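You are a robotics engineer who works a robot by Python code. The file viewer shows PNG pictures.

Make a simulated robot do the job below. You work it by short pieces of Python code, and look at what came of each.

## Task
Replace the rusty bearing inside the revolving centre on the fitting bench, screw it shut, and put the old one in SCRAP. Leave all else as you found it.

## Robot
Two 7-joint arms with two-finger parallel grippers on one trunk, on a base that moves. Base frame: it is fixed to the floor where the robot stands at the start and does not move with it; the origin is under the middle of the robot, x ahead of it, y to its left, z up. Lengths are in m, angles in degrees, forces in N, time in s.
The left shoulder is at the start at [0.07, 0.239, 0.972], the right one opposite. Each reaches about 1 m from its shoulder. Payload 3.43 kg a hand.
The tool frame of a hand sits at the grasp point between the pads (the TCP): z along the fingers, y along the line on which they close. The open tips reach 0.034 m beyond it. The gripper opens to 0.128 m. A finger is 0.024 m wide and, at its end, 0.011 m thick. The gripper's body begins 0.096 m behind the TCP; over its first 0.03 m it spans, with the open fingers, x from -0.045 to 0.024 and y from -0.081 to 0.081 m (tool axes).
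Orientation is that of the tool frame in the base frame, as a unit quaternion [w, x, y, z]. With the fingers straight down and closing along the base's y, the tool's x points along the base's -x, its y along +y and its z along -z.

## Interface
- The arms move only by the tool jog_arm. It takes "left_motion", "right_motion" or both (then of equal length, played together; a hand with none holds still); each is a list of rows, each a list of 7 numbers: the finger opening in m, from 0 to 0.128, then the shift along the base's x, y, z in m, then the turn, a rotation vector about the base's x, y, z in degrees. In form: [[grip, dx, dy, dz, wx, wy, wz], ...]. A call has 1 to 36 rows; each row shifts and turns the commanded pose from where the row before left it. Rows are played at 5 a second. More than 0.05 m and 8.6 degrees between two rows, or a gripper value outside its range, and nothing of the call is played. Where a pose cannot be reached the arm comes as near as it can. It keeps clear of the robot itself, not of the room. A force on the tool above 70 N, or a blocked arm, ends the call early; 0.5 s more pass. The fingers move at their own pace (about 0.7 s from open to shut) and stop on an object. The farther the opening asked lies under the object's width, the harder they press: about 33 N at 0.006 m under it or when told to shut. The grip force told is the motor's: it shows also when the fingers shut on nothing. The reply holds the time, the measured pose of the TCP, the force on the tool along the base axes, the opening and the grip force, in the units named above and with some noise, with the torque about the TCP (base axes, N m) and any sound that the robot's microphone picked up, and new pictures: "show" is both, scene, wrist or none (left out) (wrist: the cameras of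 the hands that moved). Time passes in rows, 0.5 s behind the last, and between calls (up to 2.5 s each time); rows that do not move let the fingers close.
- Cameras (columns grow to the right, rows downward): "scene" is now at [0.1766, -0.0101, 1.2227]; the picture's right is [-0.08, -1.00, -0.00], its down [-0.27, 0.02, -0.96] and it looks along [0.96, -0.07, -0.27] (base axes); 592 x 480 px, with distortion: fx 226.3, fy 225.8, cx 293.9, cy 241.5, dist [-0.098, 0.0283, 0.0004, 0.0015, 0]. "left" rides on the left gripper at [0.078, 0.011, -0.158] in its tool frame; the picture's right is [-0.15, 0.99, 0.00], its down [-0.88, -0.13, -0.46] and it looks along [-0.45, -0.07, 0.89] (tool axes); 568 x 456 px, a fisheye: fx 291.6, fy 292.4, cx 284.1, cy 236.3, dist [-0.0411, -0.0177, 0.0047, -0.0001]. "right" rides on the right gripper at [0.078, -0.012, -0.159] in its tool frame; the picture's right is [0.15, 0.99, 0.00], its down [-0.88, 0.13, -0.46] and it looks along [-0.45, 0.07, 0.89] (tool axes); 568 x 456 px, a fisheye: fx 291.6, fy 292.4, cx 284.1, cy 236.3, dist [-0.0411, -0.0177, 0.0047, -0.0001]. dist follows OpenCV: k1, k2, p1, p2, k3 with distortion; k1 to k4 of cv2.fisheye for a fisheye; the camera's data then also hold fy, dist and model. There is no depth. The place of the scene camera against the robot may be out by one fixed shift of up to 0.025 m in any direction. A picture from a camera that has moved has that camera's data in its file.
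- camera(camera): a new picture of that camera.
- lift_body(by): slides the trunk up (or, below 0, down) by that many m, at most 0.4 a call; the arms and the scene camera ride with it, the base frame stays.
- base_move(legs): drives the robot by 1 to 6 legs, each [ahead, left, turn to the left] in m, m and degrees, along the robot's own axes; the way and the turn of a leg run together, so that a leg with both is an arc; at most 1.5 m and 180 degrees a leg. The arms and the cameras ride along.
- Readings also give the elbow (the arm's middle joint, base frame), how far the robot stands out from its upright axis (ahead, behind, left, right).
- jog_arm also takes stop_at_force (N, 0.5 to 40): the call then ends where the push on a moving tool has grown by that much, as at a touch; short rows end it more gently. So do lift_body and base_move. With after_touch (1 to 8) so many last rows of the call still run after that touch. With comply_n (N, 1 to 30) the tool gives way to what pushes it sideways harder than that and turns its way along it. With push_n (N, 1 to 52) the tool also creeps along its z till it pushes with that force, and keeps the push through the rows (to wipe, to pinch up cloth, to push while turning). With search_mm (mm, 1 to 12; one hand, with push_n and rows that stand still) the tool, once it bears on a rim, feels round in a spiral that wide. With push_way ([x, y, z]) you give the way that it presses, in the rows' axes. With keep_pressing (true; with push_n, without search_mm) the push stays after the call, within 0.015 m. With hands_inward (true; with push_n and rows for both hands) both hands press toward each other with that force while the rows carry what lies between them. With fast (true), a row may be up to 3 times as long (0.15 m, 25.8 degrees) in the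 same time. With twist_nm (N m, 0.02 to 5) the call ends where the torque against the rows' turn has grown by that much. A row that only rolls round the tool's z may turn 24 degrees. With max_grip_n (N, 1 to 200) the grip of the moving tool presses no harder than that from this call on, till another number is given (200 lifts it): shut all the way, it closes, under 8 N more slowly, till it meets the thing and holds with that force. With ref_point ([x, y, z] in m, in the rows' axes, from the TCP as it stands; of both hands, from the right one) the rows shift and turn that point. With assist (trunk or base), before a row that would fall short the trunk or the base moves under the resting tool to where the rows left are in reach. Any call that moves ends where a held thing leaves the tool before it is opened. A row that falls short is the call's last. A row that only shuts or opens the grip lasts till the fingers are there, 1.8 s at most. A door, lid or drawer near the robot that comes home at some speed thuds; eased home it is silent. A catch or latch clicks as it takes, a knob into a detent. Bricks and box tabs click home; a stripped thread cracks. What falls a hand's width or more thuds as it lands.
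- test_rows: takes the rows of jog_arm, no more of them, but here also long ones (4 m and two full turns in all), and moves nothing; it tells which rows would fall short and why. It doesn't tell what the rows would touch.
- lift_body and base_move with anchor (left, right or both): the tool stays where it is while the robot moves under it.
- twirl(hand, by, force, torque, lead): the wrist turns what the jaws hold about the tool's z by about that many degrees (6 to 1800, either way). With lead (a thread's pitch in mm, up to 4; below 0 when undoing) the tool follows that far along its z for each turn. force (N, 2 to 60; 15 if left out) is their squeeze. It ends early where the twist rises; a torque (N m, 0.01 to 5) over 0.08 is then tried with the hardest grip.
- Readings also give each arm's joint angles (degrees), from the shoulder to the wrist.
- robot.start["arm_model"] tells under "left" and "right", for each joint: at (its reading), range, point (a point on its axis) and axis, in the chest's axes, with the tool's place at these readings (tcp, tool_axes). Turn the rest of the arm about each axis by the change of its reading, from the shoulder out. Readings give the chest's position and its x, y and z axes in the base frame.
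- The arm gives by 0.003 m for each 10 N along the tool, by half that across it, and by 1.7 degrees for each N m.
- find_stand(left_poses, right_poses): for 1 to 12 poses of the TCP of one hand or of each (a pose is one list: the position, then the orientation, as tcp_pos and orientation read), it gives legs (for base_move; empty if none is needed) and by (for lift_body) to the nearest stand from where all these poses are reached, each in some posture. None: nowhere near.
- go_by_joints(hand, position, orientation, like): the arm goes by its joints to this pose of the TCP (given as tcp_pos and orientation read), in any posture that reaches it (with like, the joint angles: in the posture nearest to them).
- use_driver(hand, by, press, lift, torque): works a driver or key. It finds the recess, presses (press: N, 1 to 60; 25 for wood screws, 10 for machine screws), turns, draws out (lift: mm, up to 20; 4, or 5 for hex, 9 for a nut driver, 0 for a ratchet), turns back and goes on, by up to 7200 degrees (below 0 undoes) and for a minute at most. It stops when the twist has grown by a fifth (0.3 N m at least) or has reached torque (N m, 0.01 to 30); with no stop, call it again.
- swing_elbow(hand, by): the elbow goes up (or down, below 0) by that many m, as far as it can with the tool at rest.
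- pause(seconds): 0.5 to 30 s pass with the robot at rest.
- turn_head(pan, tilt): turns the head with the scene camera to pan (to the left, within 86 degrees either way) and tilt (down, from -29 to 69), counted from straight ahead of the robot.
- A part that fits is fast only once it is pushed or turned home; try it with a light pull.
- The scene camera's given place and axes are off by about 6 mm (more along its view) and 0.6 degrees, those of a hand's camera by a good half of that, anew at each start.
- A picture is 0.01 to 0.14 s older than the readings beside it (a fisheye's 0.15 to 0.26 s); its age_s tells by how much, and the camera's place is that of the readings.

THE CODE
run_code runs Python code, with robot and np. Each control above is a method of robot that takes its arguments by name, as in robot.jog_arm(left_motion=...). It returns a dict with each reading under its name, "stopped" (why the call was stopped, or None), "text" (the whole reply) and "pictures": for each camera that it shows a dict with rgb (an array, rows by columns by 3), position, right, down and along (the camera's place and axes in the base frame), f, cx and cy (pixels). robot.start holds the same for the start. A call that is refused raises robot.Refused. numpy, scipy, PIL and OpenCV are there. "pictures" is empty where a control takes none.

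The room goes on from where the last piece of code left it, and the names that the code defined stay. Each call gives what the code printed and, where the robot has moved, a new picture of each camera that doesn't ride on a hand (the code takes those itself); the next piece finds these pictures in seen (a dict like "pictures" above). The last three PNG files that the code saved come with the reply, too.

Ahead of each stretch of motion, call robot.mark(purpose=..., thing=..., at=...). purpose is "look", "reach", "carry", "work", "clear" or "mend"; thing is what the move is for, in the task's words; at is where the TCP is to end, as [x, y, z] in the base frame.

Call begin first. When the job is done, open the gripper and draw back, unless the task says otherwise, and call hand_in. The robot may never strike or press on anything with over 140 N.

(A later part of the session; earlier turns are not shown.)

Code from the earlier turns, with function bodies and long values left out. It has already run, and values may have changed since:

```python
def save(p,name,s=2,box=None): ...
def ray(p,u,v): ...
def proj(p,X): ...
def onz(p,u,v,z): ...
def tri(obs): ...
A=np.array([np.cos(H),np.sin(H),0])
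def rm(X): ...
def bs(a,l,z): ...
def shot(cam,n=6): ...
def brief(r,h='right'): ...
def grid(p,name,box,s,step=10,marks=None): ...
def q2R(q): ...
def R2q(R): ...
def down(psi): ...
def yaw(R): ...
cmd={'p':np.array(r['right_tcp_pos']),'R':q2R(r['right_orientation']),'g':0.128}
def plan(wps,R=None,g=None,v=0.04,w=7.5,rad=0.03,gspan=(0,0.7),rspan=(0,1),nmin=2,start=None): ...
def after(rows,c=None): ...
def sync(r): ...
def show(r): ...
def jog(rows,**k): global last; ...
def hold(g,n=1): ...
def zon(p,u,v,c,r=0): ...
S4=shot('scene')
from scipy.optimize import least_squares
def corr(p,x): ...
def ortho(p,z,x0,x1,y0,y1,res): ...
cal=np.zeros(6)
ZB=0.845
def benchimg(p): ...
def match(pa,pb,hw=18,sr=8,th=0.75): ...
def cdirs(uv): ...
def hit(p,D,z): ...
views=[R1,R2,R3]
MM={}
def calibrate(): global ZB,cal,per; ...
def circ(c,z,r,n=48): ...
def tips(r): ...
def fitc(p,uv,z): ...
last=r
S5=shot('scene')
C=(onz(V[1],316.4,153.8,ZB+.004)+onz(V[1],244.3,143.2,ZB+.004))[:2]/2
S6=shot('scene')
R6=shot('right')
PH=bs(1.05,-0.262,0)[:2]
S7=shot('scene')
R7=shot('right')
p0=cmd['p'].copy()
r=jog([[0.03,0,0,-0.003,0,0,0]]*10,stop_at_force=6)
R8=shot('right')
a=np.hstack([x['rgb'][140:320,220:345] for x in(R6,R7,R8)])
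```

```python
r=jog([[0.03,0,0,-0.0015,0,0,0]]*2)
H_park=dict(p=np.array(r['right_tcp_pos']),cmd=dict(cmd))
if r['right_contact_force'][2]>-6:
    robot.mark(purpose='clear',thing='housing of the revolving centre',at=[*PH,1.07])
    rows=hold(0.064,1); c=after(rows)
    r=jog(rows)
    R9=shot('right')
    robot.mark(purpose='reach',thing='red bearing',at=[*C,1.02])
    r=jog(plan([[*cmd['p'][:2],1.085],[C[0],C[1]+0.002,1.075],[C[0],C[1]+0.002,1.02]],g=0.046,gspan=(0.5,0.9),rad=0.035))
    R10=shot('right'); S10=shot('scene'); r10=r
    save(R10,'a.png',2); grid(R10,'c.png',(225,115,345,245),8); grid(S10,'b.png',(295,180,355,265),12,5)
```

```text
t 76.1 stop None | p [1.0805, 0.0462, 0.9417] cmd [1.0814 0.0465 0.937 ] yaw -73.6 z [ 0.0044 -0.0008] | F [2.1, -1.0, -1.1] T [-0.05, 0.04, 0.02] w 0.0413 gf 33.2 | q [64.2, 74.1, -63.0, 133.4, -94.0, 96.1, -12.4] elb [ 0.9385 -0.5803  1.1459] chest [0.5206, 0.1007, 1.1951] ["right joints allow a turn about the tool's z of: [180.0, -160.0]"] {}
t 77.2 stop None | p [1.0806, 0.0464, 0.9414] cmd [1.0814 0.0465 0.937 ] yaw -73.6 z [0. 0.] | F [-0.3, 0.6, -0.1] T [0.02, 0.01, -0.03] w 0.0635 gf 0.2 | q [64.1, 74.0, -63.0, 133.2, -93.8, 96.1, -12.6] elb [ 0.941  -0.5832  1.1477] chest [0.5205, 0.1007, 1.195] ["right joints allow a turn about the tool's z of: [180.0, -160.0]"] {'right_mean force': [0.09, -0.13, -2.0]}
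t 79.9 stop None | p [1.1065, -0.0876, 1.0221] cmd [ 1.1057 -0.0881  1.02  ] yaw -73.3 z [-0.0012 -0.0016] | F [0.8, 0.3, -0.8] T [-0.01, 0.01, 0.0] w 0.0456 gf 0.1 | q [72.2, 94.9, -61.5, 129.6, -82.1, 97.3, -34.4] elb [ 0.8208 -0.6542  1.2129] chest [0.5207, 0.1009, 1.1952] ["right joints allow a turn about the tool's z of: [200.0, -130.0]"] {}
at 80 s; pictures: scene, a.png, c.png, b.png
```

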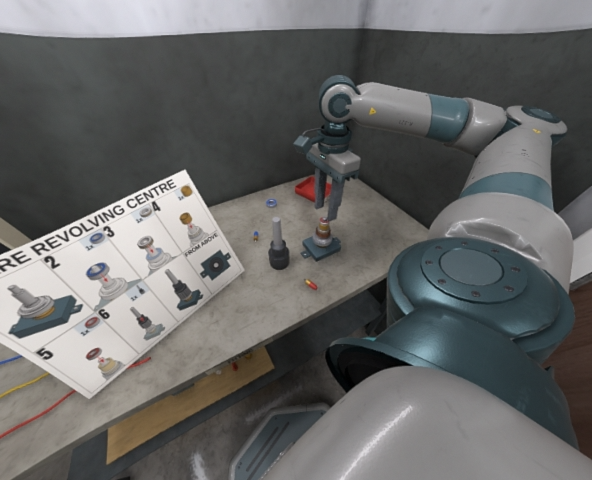

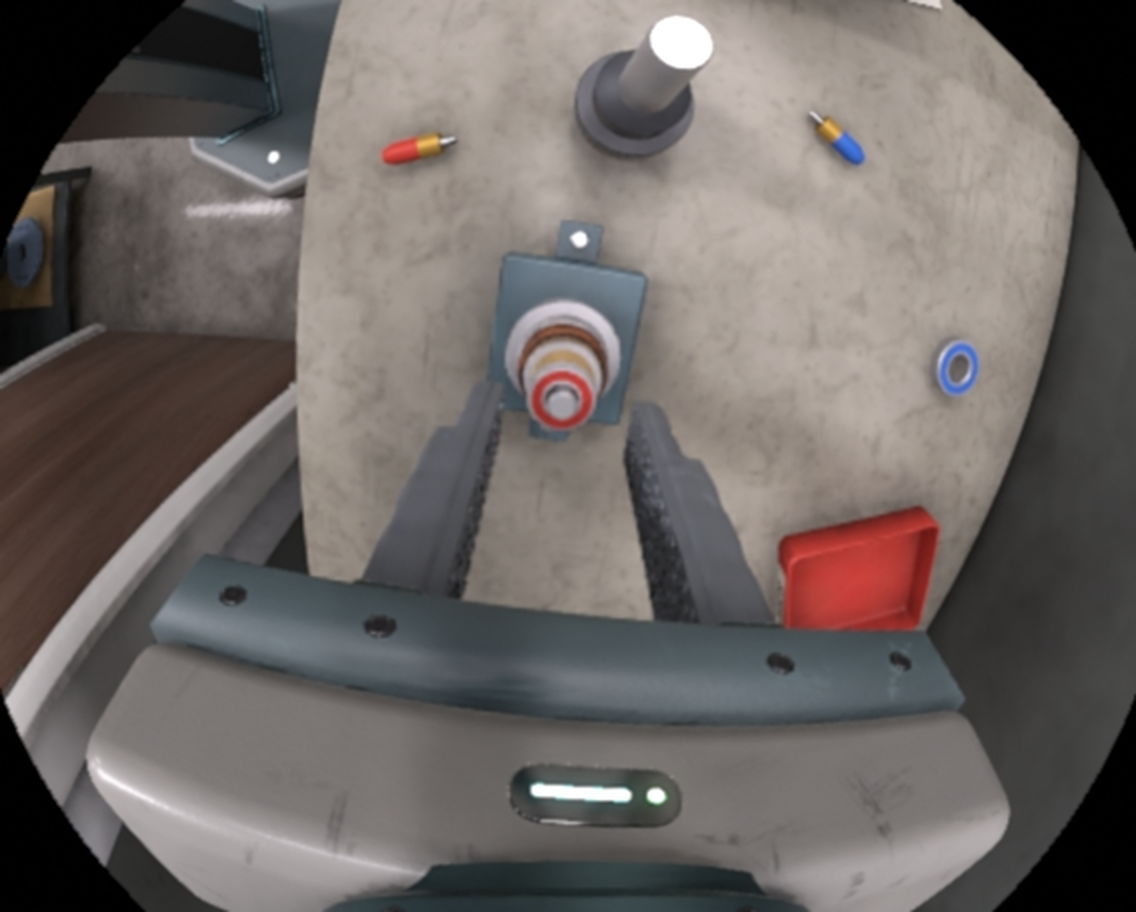

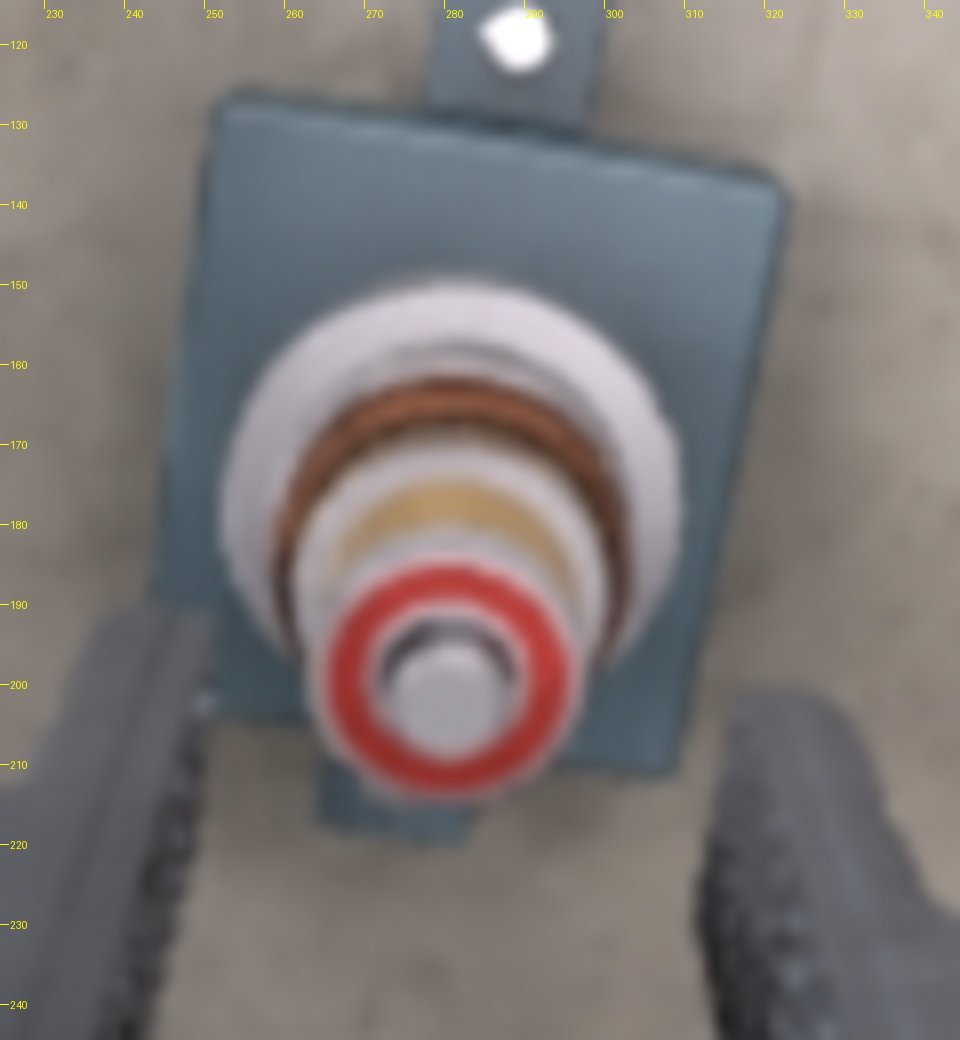

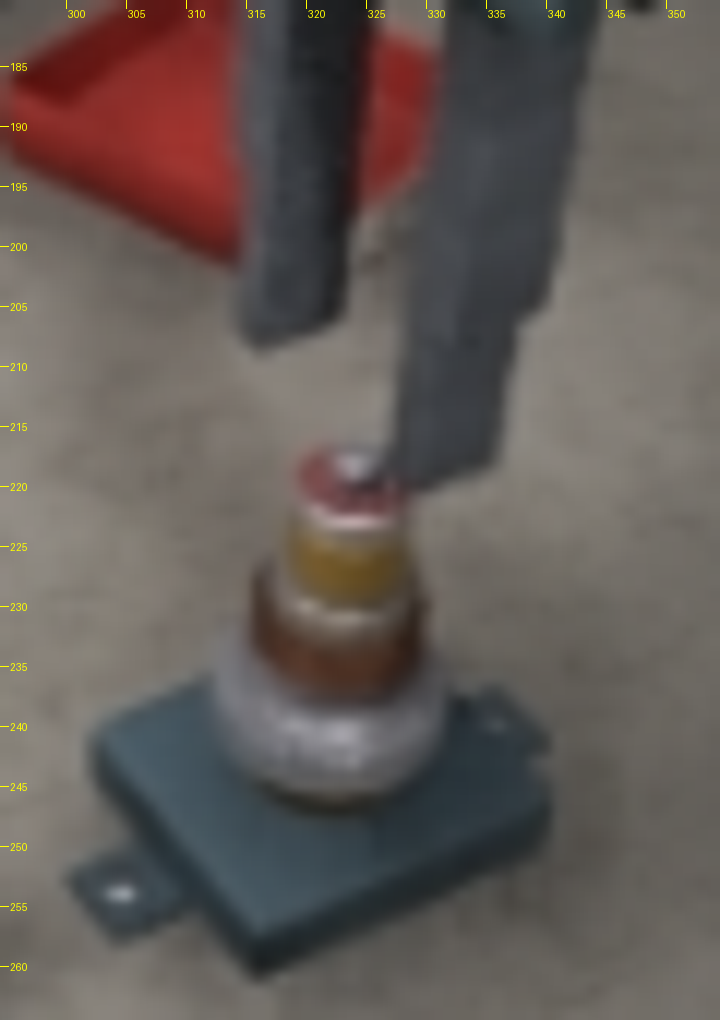

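```python
def calibrate():
    global cal,ZB,per
    for i in range(len(views)):
        for j in range(i):
            if (j,i) not in MM:
                m=match(corr(views[j],cal),corr(views[i],cal)); MM[j,i]=(cdirs(m[:,:2]),cdirs(m[:,2:])) if len(m)>5 else None
    n=len(views)
    def res(x):
        V=[corr(corr(v,x[:6]),x[7+6*i:13+6*i]) for i,v in enumerate(views)]; o=[]
        for (j,i),m in MM.items():
            if m: o.append((hit(V[j],m[0],x[6])-hit(V[i],m[1],x[6]))[:,:2].ravel()/(0.0006 if j==0 else 0.0003))
        o=np.concatenate(o); o=np.sign(o)*np.sqrt(2*(np.sqrt(1+o*o)-1))
        return np.r_[o,x[:3]/.002,x[3:6]/.005,(x[7:].reshape(-1,6)/np.array([.0012]*3+[.002]*3)).ravel()]
    s=least_squares(res,np.r_[cal,ZB,np.zeros(6*n)],x_scale=1e-3); cal=s.x[:6];ZB=s.x[6];per=s.x[7:].reshape(-1,6)
    print('cal',cal,'ZB',ZB,'sd',np.sqrt(np.diag(np.linalg.inv(s.jac.T@s.jac)))[:7],'rms',np.sqrt(np.mean(s.fun**2)))
    return [corr(corr(v,cal),per[i]) for i,v in enumerate(views)]
views+= [R7,R9,R10]; V=calibrate(); print(per)
C=(onz(V[1],316.4,153.8,ZB+.004)+onz(V[1],244.3,143.2,ZB+.004))[:2]/2; print('C',C,'top',tri([(V[0],126.5,127.8),(V[1],280.0,189.7)]))
def fitz(p,uv,c):
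    s=least_squares(lambda x:np.linalg.norm(np.array([onz(p,u,v,x[0])[:2] for u,v in uv])-c-x[2]*A[:2],axis=1)-x[1],[.93,.015,0]); return s.x,round(np.abs(s.fun).max(),4)
E=dict(red=[(265.3,199.5),(295.7,199.7),(280.5,185),(280,214.5)],spin=[(273,202),(288,202),(280.5,194.8),(280.5,209.5)],
 redOD=[(262.8,199.5),(298,199.7),(280.5,183)],thrust=[(261,188),(300.5,189),(280.7,170.3)],rust=[(258.3,186),(303.6,186),(281,166)],rustbot=[(281,161.3),(266,167.3),(296,168)],cap=[(251.8,178),(310,178),(281,149.8)])
for k,e in E.items(): print(k,fitz(V[6],e,C))
for nm,u,v,r_ in[('spin',323.9,218.2,0),('red top',323.9,219.4,0),('red top front',323.5,222.5,.014),('red bot',323.5,224.5,.014),('spacer bot',323.3,229.7,.014),('thrust bot',323,233.3,.0175),('rust bot',322.8,238.3,.021),('cap bot',322.3,245.8,.027),('tips',325.2,212.8,0)]: print(nm,zon(S10,u,v,C,r_))
print('bolt scene z',zon(S10,304.6,254,onz(V[6],289.2,119.3,ZB+.004)[:2]))
grid(R10,'a.png',(455,160,505,210),16,5); 
```

```text
cal [ 0.0004 -0.0012 -0.0006 -0.0027  0.0034  0.0044] ZB 0.8482262006865305 sd [0.0007 0.0011 0.0018 0.0008 0.0018 0.0033 0.0023] rms 0.4545692570303348
[[-0.0014 -0.0013  0.0011 -0.0013  0.001  -0.0019]
 [ 0.0016 -0.0005  0.0011 -0.0024  0.0012  0.0002]
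 [ 0.0006 -0.0004  0.0016  0.002  -0.0018  0.0006]
 [-0.     -0.0014 -0.0025 -0.0011  0.      0.0011]
 [-0.0004  0.0002  0.0005  0.0017  0.0007  0.0003]
 [-0.0009  0.0029 -0.0008  0.0003 -0.      0.0012]
 [ 0.0007 -0.0001 -0.0012  0.0004 -0.0005 -0.0008]]
C [ 1.1053 -0.0883] top (array([ 1.1048, -0.0888,  1.0634]), [0.0001, 0.0001])
red (array([ 0.9635,  0.0122, -0.0001]), np.float64(0.0002))
spin (array([ 0.9684,  0.0059, -0.0001]), np.float64(0.0001))
redOD (array([ 0.9631,  0.0139, -0.0002]), np.float64(0.0))
thrust (array([ 0.9364,  0.0173, -0.0002]), np.float64(0.0))
rust (array([0.9324, 0.0202, 0.    ]), np.float64(0.0))
rustbot (array([ 0.9102,  0.0195, -0.0004]), np.float64(0.0))
cap (array([ 0.9007,  0.0289, -0.0003]), np.float64(0.0))
spin 0.9634614749465267
red top 0.9590335587412311
red top front 0.9597279509366186
red bot 0.9522758356048391
spacer bot 0.9322143440077393
thrust bot 0.9211467199339043
rust bot 0.9040798816470348
cap bot 0.877976936499042
tips 0.9833877113569687
bolt scene z 0.839657868349184
at 80 s; pictures: a.png
```

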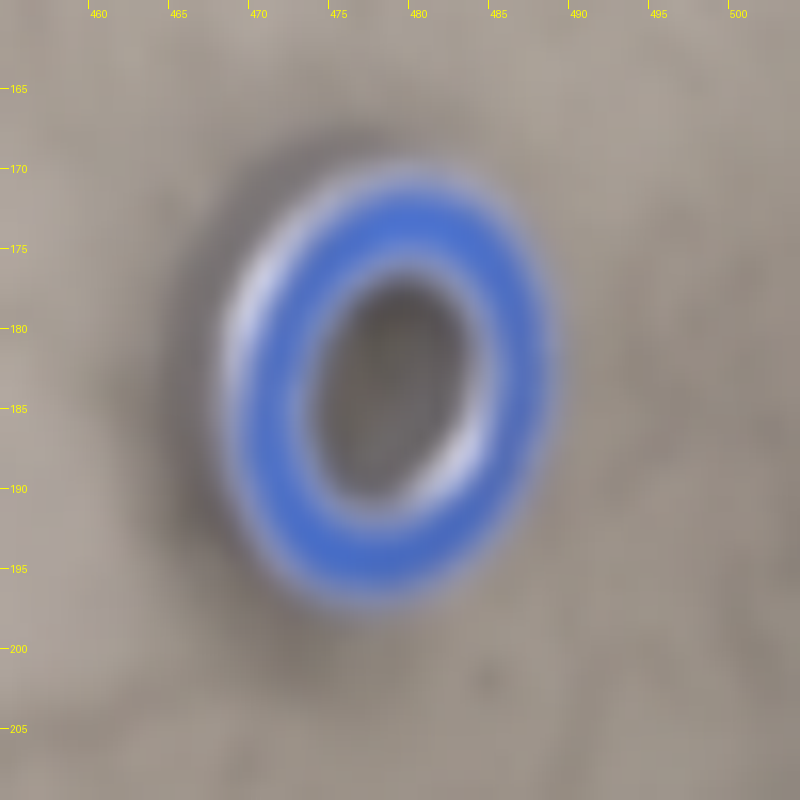

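```python
REF=[V[1],V[2],V[4],V[6]]
def loc(p):
    q=corr(p,cal); Xs=[];Ds=[]
    for ref in REF:
        m=match(ref,q)
        if len(m)>3: Xs.append(hit(ref,cdirs(m[:,:2]),ZB)); Ds.append(cdirs(m[:,2:]))
    Xs=np.vstack(Xs);Ds=np.vstack(Ds)
    def res(x):
        o=(hit(corr(q,x),Ds,ZB)-Xs)[:,:2].ravel()/0.0003; o=np.sign(o)*np.sqrt(np.log(1+o*o))
        return np.r_[o,x/np.array([.0015]*3+[.002]*3)]
    s=least_squares(res,np.zeros(6),x_scale=1e-3); q=corr(q,s.x); q['n']=len(Xs); q['dx']=s.x; return q
q=corr(R10,cal); t=tips(r10).mean(0); TD=np.linalg.norm(t-q['position']); print(proj(q,t),TD)
def tipc(q): o,d=ray(q,282.0,210.0); return o+d*TD
def look():
    q=loc(shot('right',5)); F=tipc(q); print('tip',F,'reading tip',tips(last).mean(0),'n',q['n'],q['dx']); return q,F
F=tipc(V[6]); print(F,t)
d=np.r_[C,0.958]-F; print(d)
robot.mark(purpose='reach',thing='red bearing',at=list(cmd['p']+d))
r=jog(plan([cmd['p']+d],v=0.012,nmin=4))
Q,F=look(); S=shot('scene')
grid(Q,'c.png',(225,135,345,265),8,marks=proj(Q,np.r_[circ(C,.9635,.014),[F]])); grid(S,'b.png',(295,180,355,265),12,5)
```

```text
[[283.1071 211.3484]] 0.20624774402607535
[ 1.1056 -0.0863  0.9887] [ 1.1065 -0.0877  0.9881]
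[-0.0003 -0.0021 -0.0307]
t 81.0 stop None | p [1.1062, -0.0915, 0.9902] cmd [ 1.1054 -0.0902  0.9893] yaw -73.3 z [-0.0008 -0.0044] | F [0.4, 0.0, 0.2] T [0.01, -0.03, -0.02] w 0.0456 gf 0.2 | q [69.1, 96.0, -64.6, 130.3, -85.5, 92.1, -35.2] elb [ 0.8115 -0.656   1.2138] chest [0.5208, 0.1009, 1.1952] ["right joints allow a turn about the tool's z of: [200.0, -130.0]"] {}
tip [ 1.1049 -0.0897  0.96  ] reading tip [ 1.1062 -0.0916  0.9562] n 604 [ 0.0009  0.0017 -0.0038  0.0004 -0.002  -0.0013]
at 81 s; pictures: scene, c.png, b.png
```

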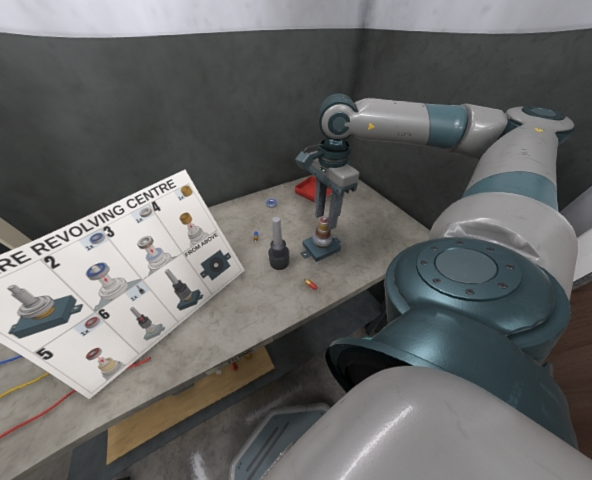

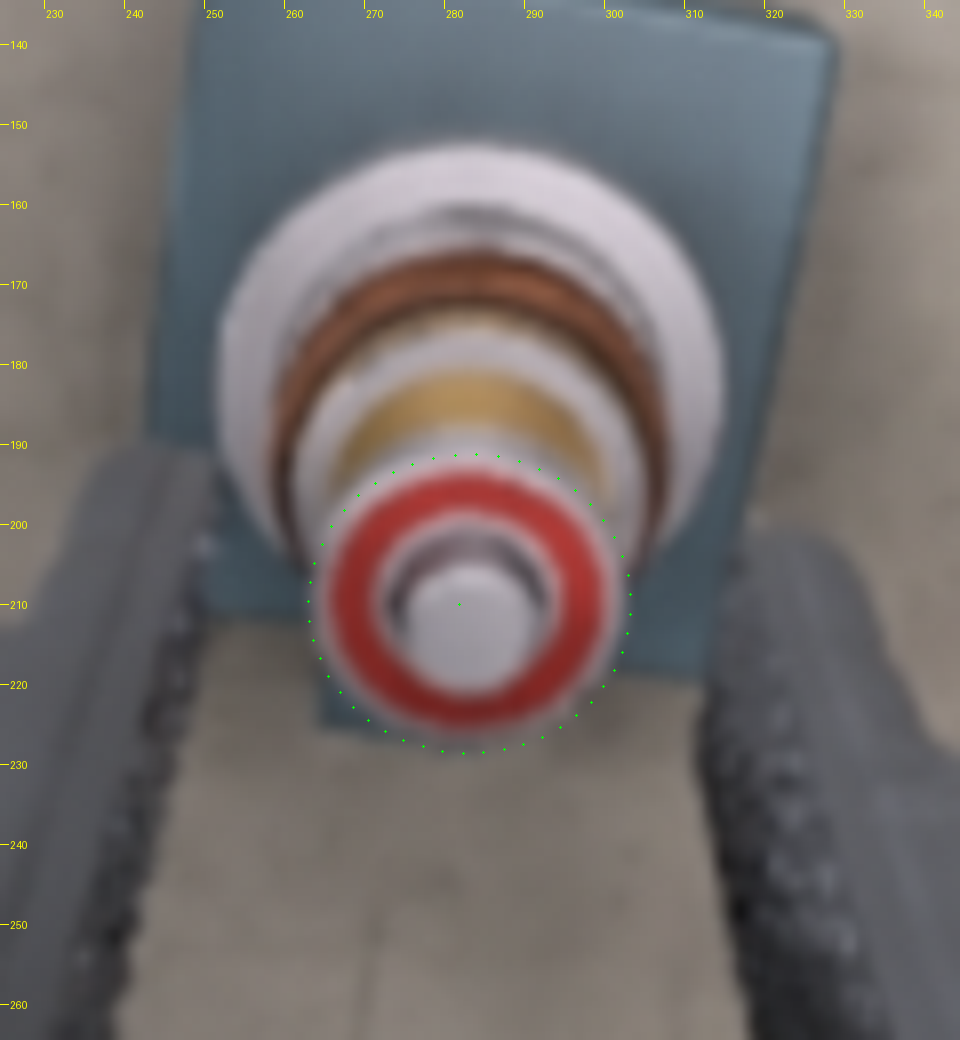

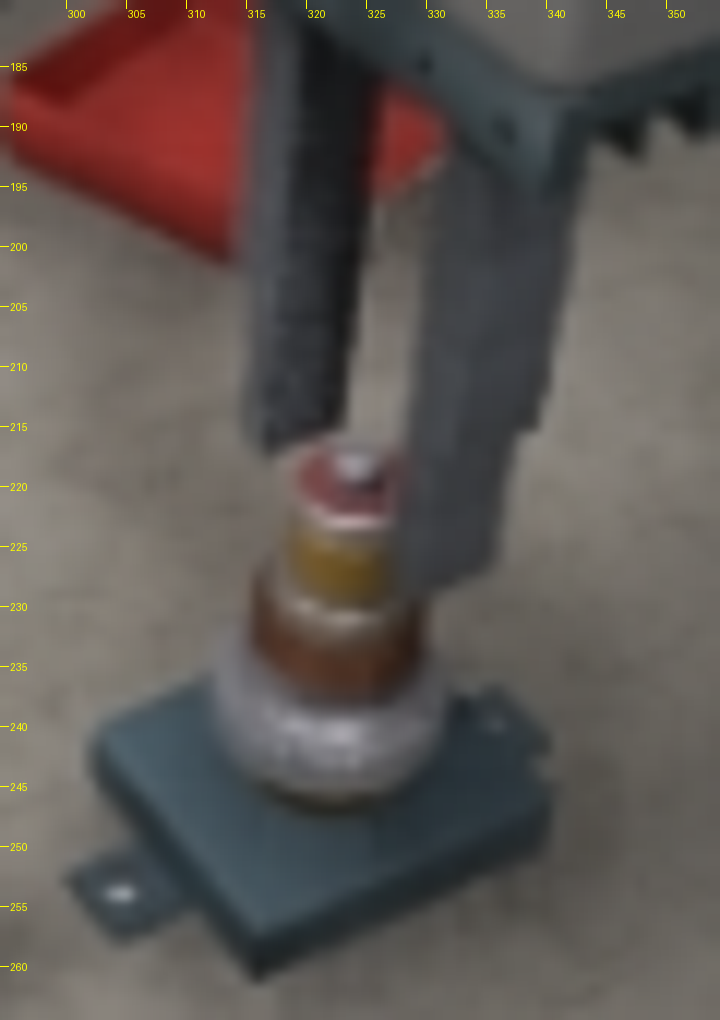

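```python
Q,F=look(); print(Q['age_s'],Q['position'])
grid(Q,'c.png',(225,135,345,265),8,marks=proj(Q,np.r_[circ(C,.9635,.014),[F]]))
```

```text
tip [ 1.1049 -0.0897  0.96  ] reading tip [ 1.1062 -0.0916  0.9562] n 600 [ 0.0009  0.0017 -0.0038  0.0004 -0.0019 -0.0012]
0.194 [ 1.0732 -0.0188  1.151 ]
at 81 s; pictures: c.png
```

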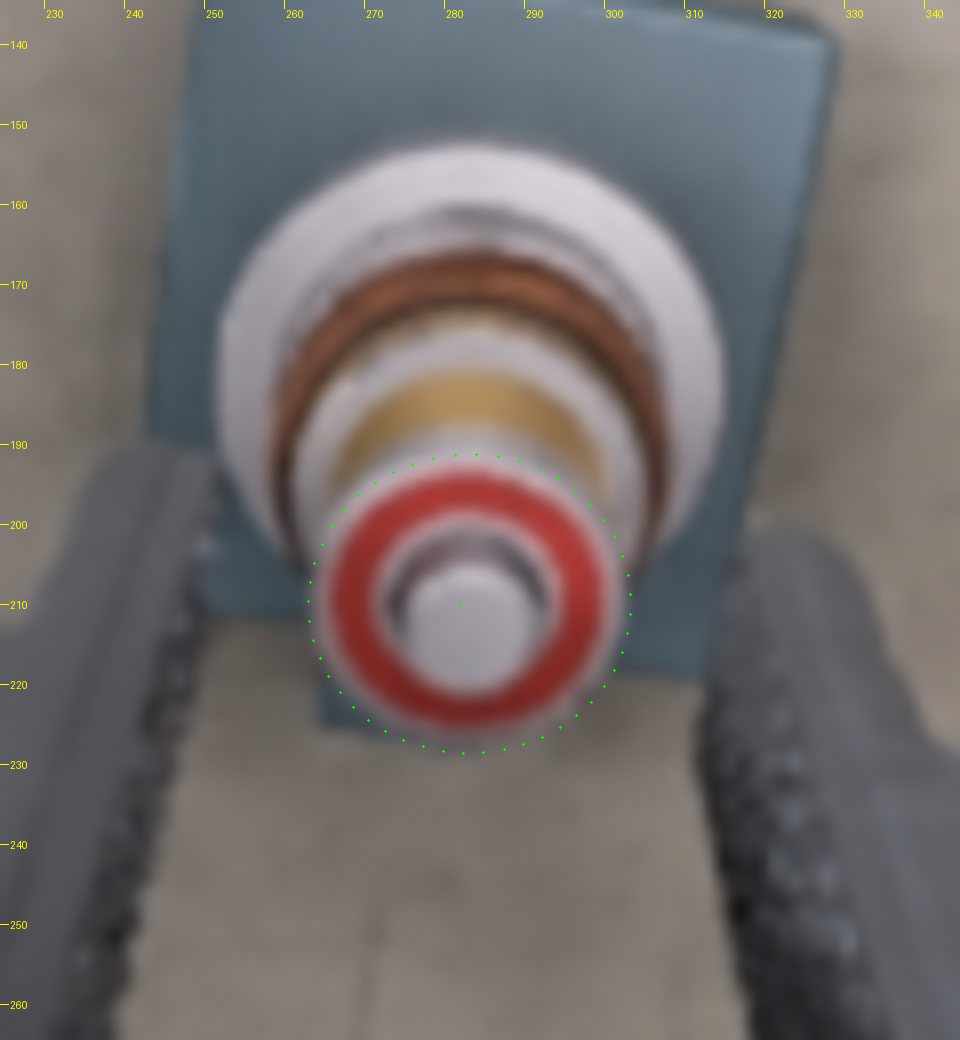

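```python
last=robot.pause(seconds=0.5); show(last)
Q,F=look(); print(Q['age_s'],Q['position'])
grid(Q,'c.png',(225,135,345,265),8,marks=proj(Q,np.r_[circ(C,.9635,.014),[F]]))
```

```text
t 81.5 stop None | p [1.1063, -0.0916, 0.9902] cmd [ 1.1054 -0.0902  0.9893] yaw -73.3 z [-0.0012 -0.0016] | F [1.1, 0.2, -0.4] T [0.03, 0.02, 0.01] w 0.0456 gf 0.0 | q [69.1, 96.1, -64.6, 130.3, -85.5, 92.1, -35.2] elb [ 0.8103 -0.6568  1.2109] chest [0.5208, 0.1009, 1.1952] [] {'right_mean force': [-0.12, -0.03, -0.34]}
tip [ 1.105  -0.0898  0.9579] reading tip [ 1.1063 -0.0917  0.9562] n 602 [ 0.0006  0.0009 -0.002   0.0006 -0.0005 -0.0003]
0.171 [ 1.0729 -0.0191  1.149 ]
at 81 s; pictures: scene, c.png
```

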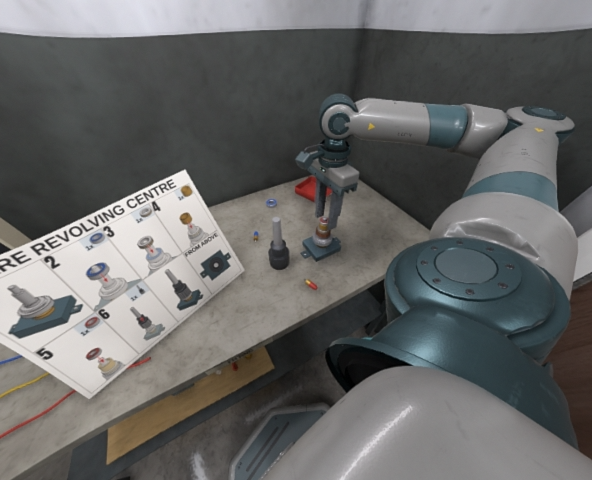

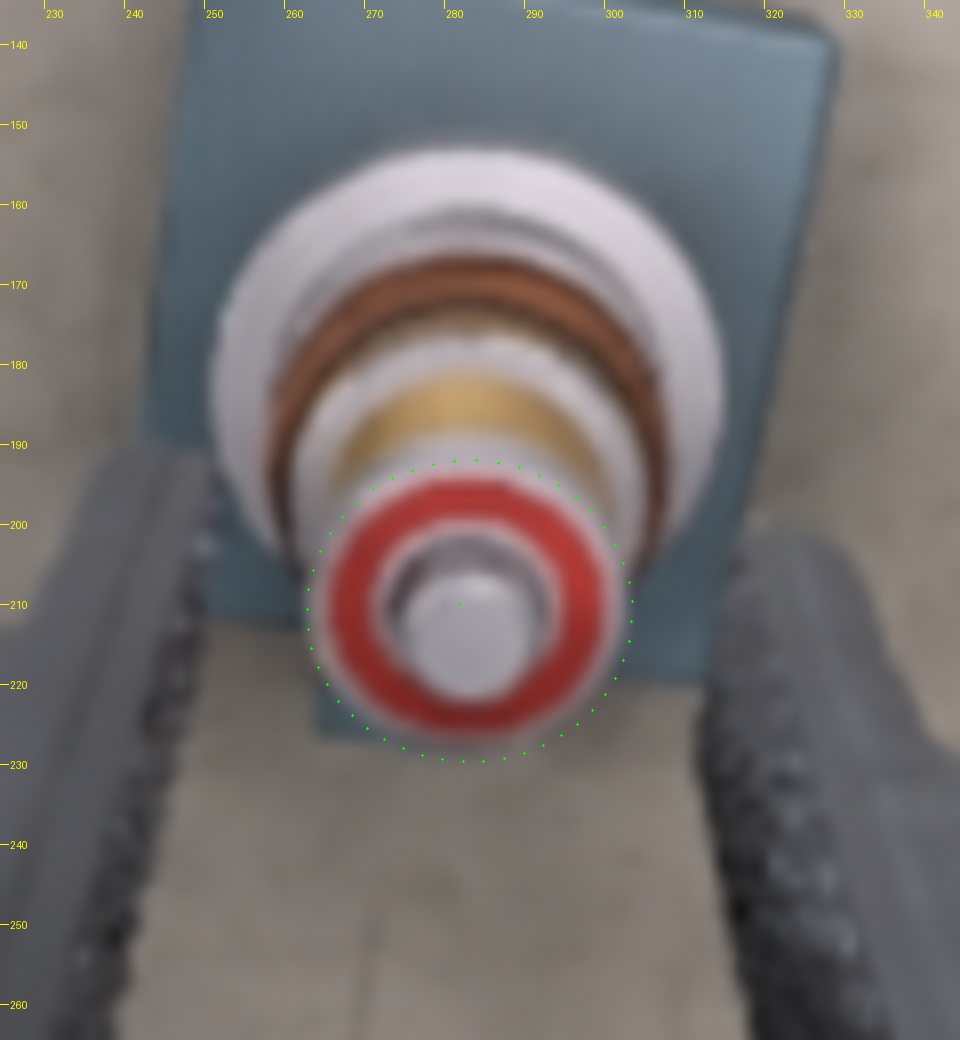

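```python
r=jog(hold(0.020,1)+hold(0.020,2),max_grip_n=20)
Q,F=look(); G={'red':dict(Q=Q,F=F,p=np.array(r['right_tcp_pos']),cmd=dict(cmd))}
grid(Q,'a.png',(225,135,345,265),6)
PK={'red':bs(1.15,-0.335,0)[:2],'spacer':bs(1.15,-0.39,0)[:2],'thrust':bs(1.15,-0.447,0)[:2]}
if 0.024<r['right_width']<0.031:
    robot.mark(purpose='carry',thing='red bearing',at=[*PK['red'],0.884])
    r=jog([[0.02,0,0,0.005,0,0,0]]*6+hold(0.02,1),stop_at_force=10)
    Q,F=look(); S=shot('scene'); G['red']['up']=(Q,F)
    grid(Q,'c.png',(225,135,345,265),6); grid(S,'b.png',(295,180,355,265),10,5)
```

```text
t 83.0 stop None | p [1.1064, -0.0912, 0.9899] cmd [ 1.1054 -0.0902  0.9893] yaw -73.3 z [ 0.0048 -0.0036] | F [-0.9, -0.2, 1.1] T [0.01, 0.0, -0.01] w 0.0263 gf 19.6 | q [69.0, 96.0, -64.6, 130.4, -85.9, 92.1, -35.0] elb [ 0.8125 -0.6575  1.2138] chest [0.5206, 0.1009, 1.1952] ["right joints allow a turn about the tool's z of: [200.0, -130.0]"] {'right_mean force': [0.07, -0.01, 0.37]}
tip [ 1.1051 -0.0894  0.9576] reading tip [ 1.1066 -0.0913  0.9559] n 649 [-0.0009  0.     -0.0002  0.0009  0.0003  0.0017]
t 84.7 stop None | p [1.1059, -0.0916, 1.0202] cmd [ 1.1054 -0.0902  1.0193] yaw -73.3 z [ 0.0004 -0.0028] | F [0.4, 0.1, 0.2] T [0.0, 0.01, 0.0] w 0.0263 gf 19.3 | q [71.0, 95.7, -60.9, 129.8, -82.3, 96.6, -35.0] elb [ 0.8121 -0.6558  1.2164] chest [0.5208, 0.1009, 1.1952] ["right joints allow a turn about the tool's z of: [200.0, -130.0]"] {}
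tip [ 1.1043 -0.0907  0.9857] reading tip [ 1.1059 -0.0917  0.9862] n 673 [-0.0017  0.0002  0.001   0.0022  0.0008  0.0001]
at 85 s; pictures: scene, a.png, c.png, b.png
```

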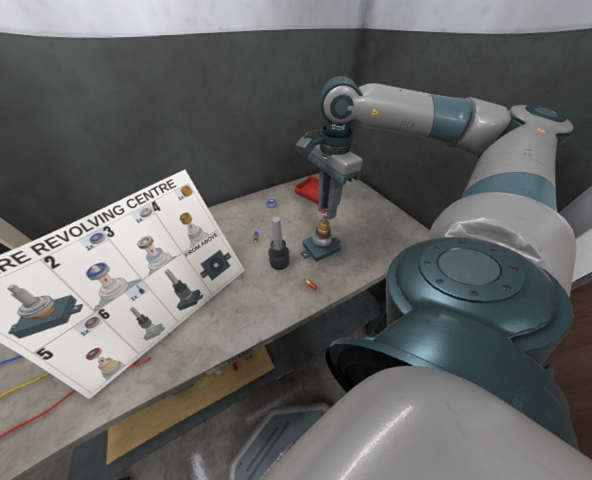

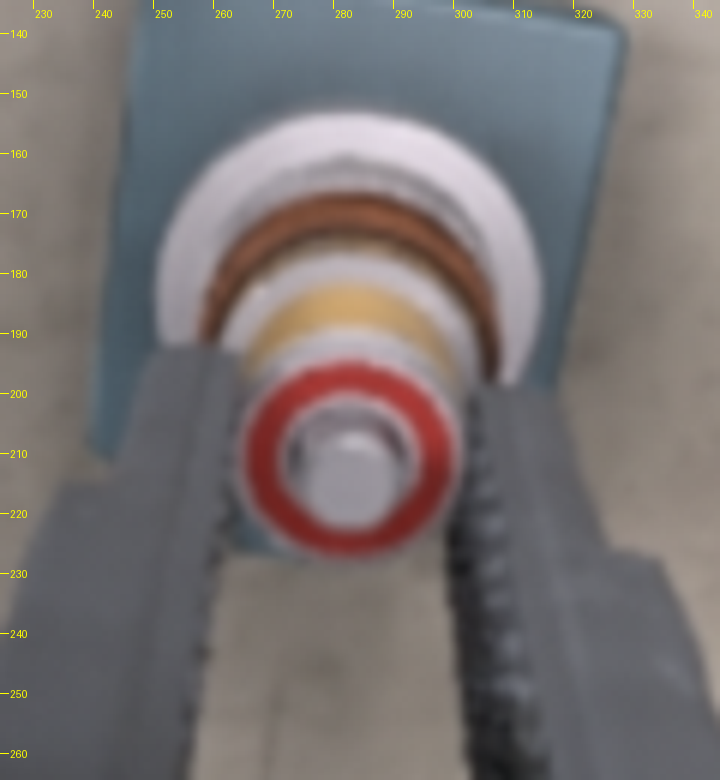

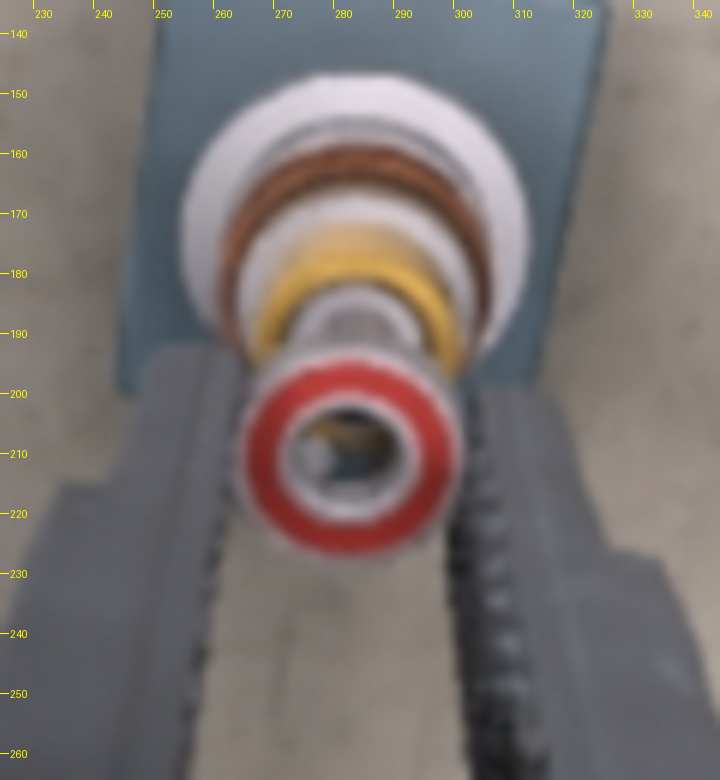

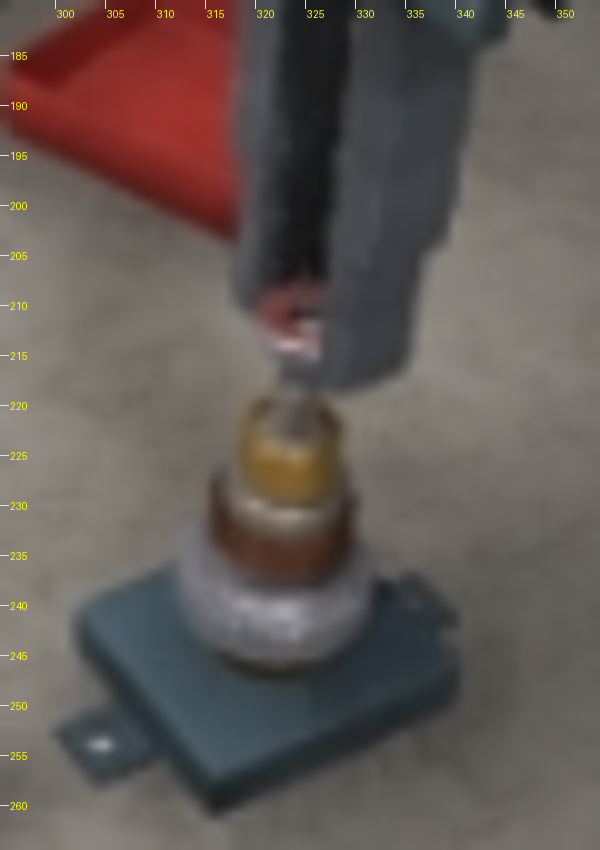

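```python
def show(r):
    R=q2R(r['right_orientation'])
    extra=[l for l in r['text'].split('\n') if not l.startswith(('left_','right_','t:','trunk','robot x','stands','chest','head','right joints allow','stopped'))]
    print('t',r['t'],'stop',(r['stopped'] or '')[:110],'| p',r['right_tcp_pos'],'cmd',cmd['p'],'yaw %.1f'%yaw(R),'z',R.as_matrix()[:2,2],'| F',r.get('right_mean force',''),r['right_contact_force'],'T',r['right_torque'],'w',r['right_width'],'gf',r['right_grip_force'],'elb',rm(r['right_elbow']).round(3),'q7',r['right_joint angles'][6],extra)
def park(k,ztouch):
    p0=cmd['p'].copy()
    jog(plan([[*PK[k],p0[2]],[*PK[k],ztouch+0.009]],rad=0.05,v=0.035))
    r=jog([[cmd['g'],0,0,-0.002,0,0,0]]*9,stop_at_force=3)
    Q,F=look(); G[k]['park']=dict(Q=Q,F=F,p=np.array(r['right_tcp_pos'])); grid(Q,'a.png',(225,135,345,265),6)
    return r
r=park('red',0.883)
```

```text
t 87.2 stop  | p [1.1953, 0.005, 0.893] cmd [1.1978 0.0054 0.892 ] yaw -73.3 z [ 0.0004 -0.0028] | F  [0.2, 0.0, 0.2] T [0.0, 0.03, -0.01] w 0.0263 gf 19.8 elb [ 0.93  -0.591  1.146] q7 -34.6 []
t 89.1 stop stopped in row 7 (right hand): the force on the tool changed by as much as was asked; the commanded pose now l | p [1.197, 0.0041, 0.8852] cmd [1.197  0.0041 0.8852] yaw -73.3 z [ 0.0004 -0.0028] | F  [-1.3, -0.1, 1.1] T [-0.01, 0.02, 0.03] w 0.0263 gf 19.5 elb [ 0.929 -0.593  1.143] q7 -34.9 []
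tip [1.1958 0.0048 0.8527] reading tip [1.197  0.004  0.8512] n 266 [-0.0017  0.0004 -0.001   0.0022 -0.001   0.0007]
at 89 s; pictures: scene, a.png
```

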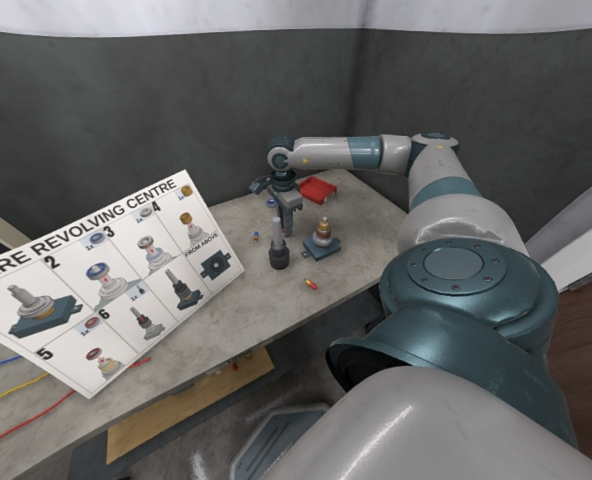

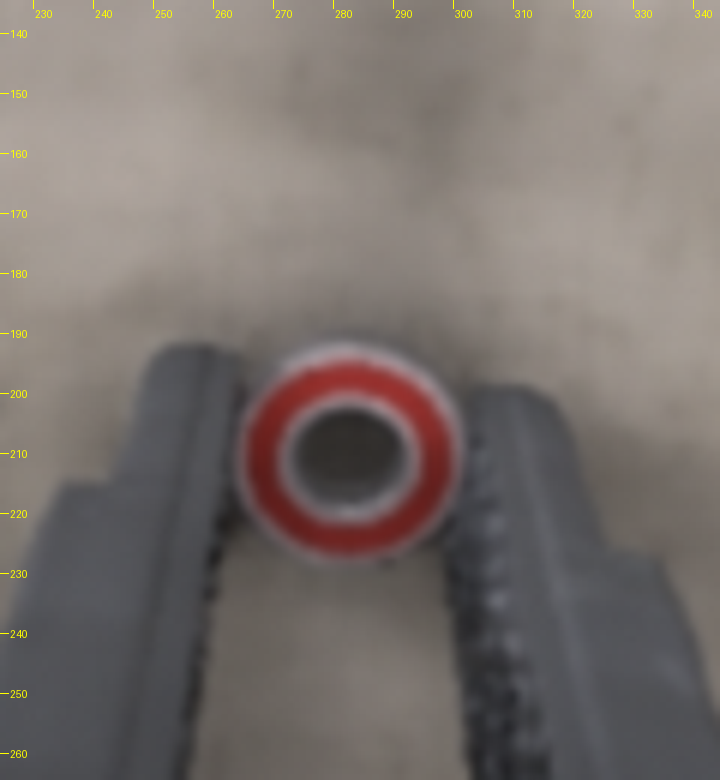

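```python
CC=np.array([1.1054,-0.0897])   # commanded xy that centres the fingertips on the spindle
def to_spindle(name,g0,g1,ztip):
    z=ztip+0.0317
    robot.mark(purpose='clear',thing=prev,at=[*cmd['p'][:2],0.93])
    jog(hold(g0,1))
    robot.mark(purpose='reach',thing=name,at=[*CC,z])
    r=jog(plan([[*cmd['p'][:2],1.035],[*CC,1.035],[*CC,z]],g=g1,gspan=(0.2,0.6),rad=0.03,v=0.035)+hold(g1,2))
    Q,F=look(); grid(Q,'a.png',(225,135,345,265),8,marks=proj(Q,[F])); grid(shot('scene'),'b.png',(295,180,355,265),10,5)
    return Q,F
prev='red bearing'
Q,F=to_spindle('brass spacer',0.044,0.048,0.942)
```

```text
t 89.8 stop  | p [1.1974, 0.0042, 0.8851] cmd [1.197  0.0041 0.8852] yaw -73.3 z [ 0.0004 -0.0028] | F [0.03, -0.08, 0.88] [-0.5, -0.6, 0.9] T [0.04, -0.04, 0.02] w 0.0442 gf 0.0 elb [ 0.929 -0.593  1.143] q7 -34.9 []
t 92.7 stop  | p [1.1065, -0.0905, 0.9727] cmd [ 1.1054 -0.0897  0.9737] yaw -73.3 z [ 0.0016 -0.0012] | F [0.24, 0.14, -0.18] [0.3, 0.3, -0.5] T [0.0, 0.01, 0.0] w 0.0474 gf 0.1 elb [ 0.813 -0.657  1.215] q7 -35.2 []
tip [ 1.1057 -0.089   0.9405] reading tip [ 1.1066 -0.0905  0.9387] n 512 [ 0.0006  0.0002 -0.002   0.0001 -0.0007  0.0004]
at 93 s; pictures: scene, a.png, b.png
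```

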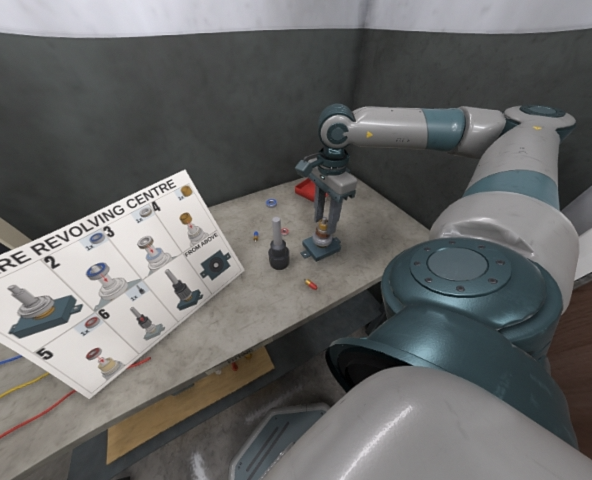

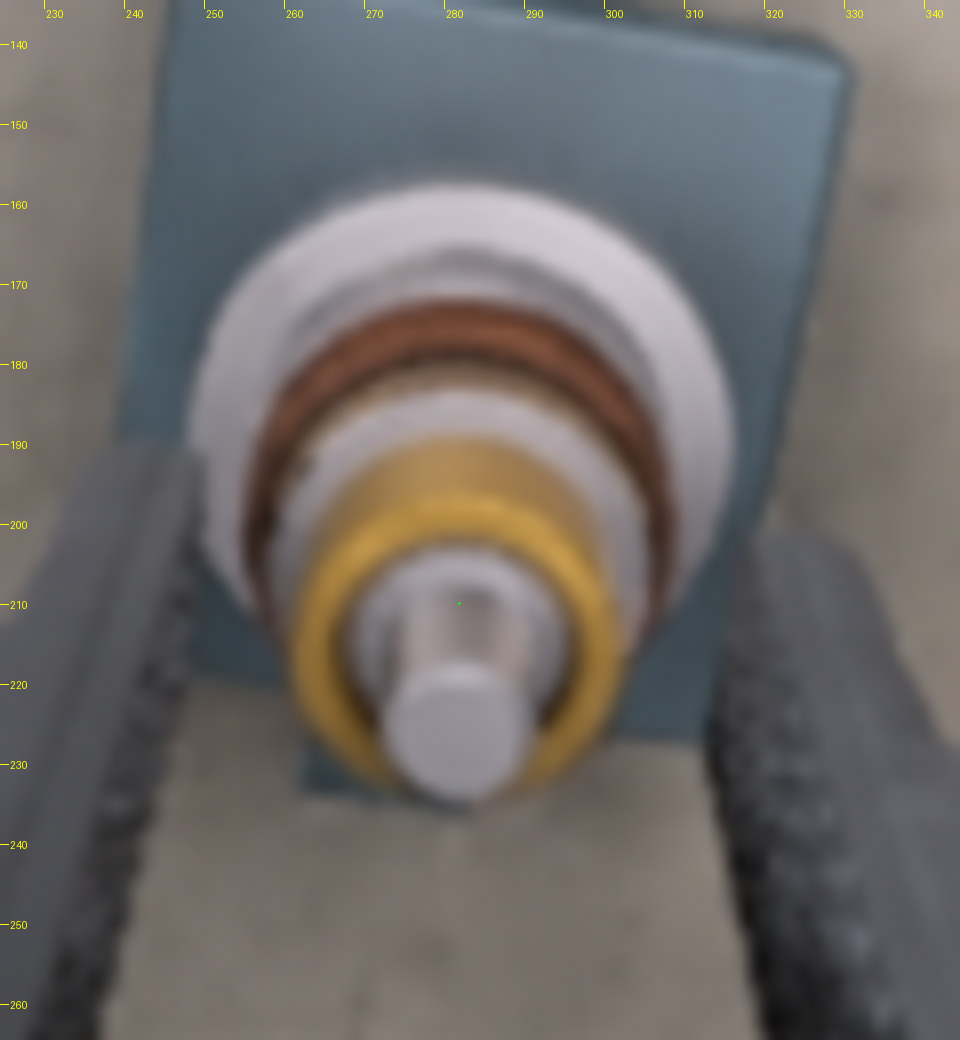

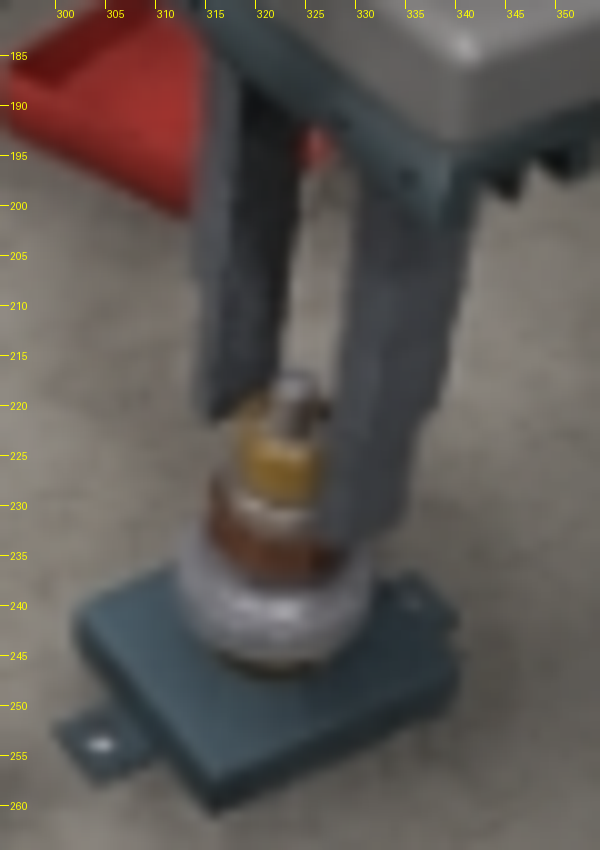

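```python
print('spacer top',fitz(Q,[(260.8,216),(302.6,216),(281.7,196.3)],C),'spacer bot',fitz(Q,[(282,188.6),(266,197),(297.5,198)],C),'thrust top',fitz(Q,[(258,206),(305.7,206),(282,183.3)],C),'spin',fitz(Q,[(272.3,225.5),(291,225.5),(281.6,217.3),(281.5,234.3)],C),'shoulder',fitz(Q,[(267.8,216),(295.5,216),(281.7,203.1)],C),'bore',fitz(Q,[(265.6,216),(297.6,216),(281.7,201.4)],C))
def take(k,name,wexp,lift,dest):
    g=round(wexp-0.008,4)
    r=jog(hold(g,3),max_grip_n=20)
    Q,F=look(); G[k]=dict(Q=Q,F=F,p=np.array(r['right_tcp_pos']),cmd=dict(cmd),w=r['right_width'])
    if not wexp-0.004<r['right_width']<wexp+0.002: grid(Q,'a.png',(225,135,345,265),6); return False
    robot.mark(purpose='carry',thing=name,at=list(dest))
    n=int(round(lift/0.005)); r=jog([[g,0,0,0.005,0,0,0]]*n,stop_at_force=10)
    Q2,F=look(); G[k]['up']=(Q2,F); S=shot('scene')
    save(np.hstack([Q['rgb'][135:265,225:345],Q2['rgb'][135:265,225:345]]),'c.png',6); grid(S,'b.png',(295,180,355,265),10,5)
    return not r['stopped'] and abs(r['right_width']-G[k]['w'])<0.001
if take('spacer','brass spacer',0.028,0.05,[*PK['spacer'],0.887]): r=park('spacer',0.8865)
```

```text
spacer top (array([ 0.9531,  0.0139, -0.0001]), np.float64(0.0)) spacer bot (array([ 0.9338,  0.0129, -0.0003]), np.float64(0.0)) thrust top (array([ 0.935 ,  0.0173, -0.    ]), np.float64(0.0)) spin (array([ 0.9684,  0.0058, -0.0001]), np.float64(0.0)) shoulder (array([ 0.9531,  0.0092, -0.0001]), np.float64(0.0)) bore (array([ 0.9537,  0.0106, -0.0001]), np.float64(0.0))
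t 94.5 stop  | p [1.1056, -0.0895, 0.9707] cmd [ 1.1054 -0.0897  0.9737] yaw -73.3 z [-0.0012 -0.0016] | F [-0.65, -0.23, 0.06] [-0.9, -0.4, 0.4] T [-0.01, 0.03, 0.0] w 0.0266 gf 19.3 elb [ 0.813 -0.657  1.215] q7 -35.2 []
tip [ 1.1054 -0.089   0.9396] reading tip [ 1.1056 -0.0896  0.9367] n 538 [-0.0007 -0.0012 -0.0006  0.0004  0.0009  0.0002]
t 97.0 stop  | p [1.1051, -0.091, 1.0231] cmd [ 1.1054 -0.0897  1.0237] yaw -73.3 z [ 0.0016 -0.0012] | F  [-0.4, -0.1, -0.2] T [0.03, 0.02, -0.02] w 0.0266 gf 19.3 elb [ 0.812 -0.658  1.218] q7 -34.7 []
tip [ 1.1048 -0.0889  0.9879] reading tip [ 1.1052 -0.091   0.9891] n 603 [ 0.0002 -0.0007  0.0014  0.      0.0008  0.0012]
t 99.1 stop  | p [1.2148, -0.0466, 0.8934] cmd [ 1.2134 -0.0473  0.8955] yaw -73.3 z [-0.0012 -0.0016] | F  [1.7, -0.5, -0.3] T [-0.02, -0.02, -0.02] w 0.0266 gf 19.2 elb [ 0.899 -0.615  1.164] q7 -42.4 []
t 101.2 stop stopped in row 8 (right hand): the force on the tool changed by as much as was asked; the commanded pose now l | p [1.2157, -0.0475, 0.8844] cmd [ 1.2157 -0.0475  0.8844] yaw -73.3 z [-0.0012 -0.0016] | F  [-0.1, 0.4, 1.3] T [0.03, 0.0, 0.0] w 0.0266 gf 19.9 elb [ 0.899 -0.614  1.163] q7 -42.4 []
tip [ 1.2122 -0.0459  0.8526] reading tip [ 1.2157 -0.0476  0.8504] n 257 [-0.0003  0.0005 -0.0018  0.002  -0.0014 -0.0014]
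at 101 s; pictures: scene, c.png, b.png, a.png
```

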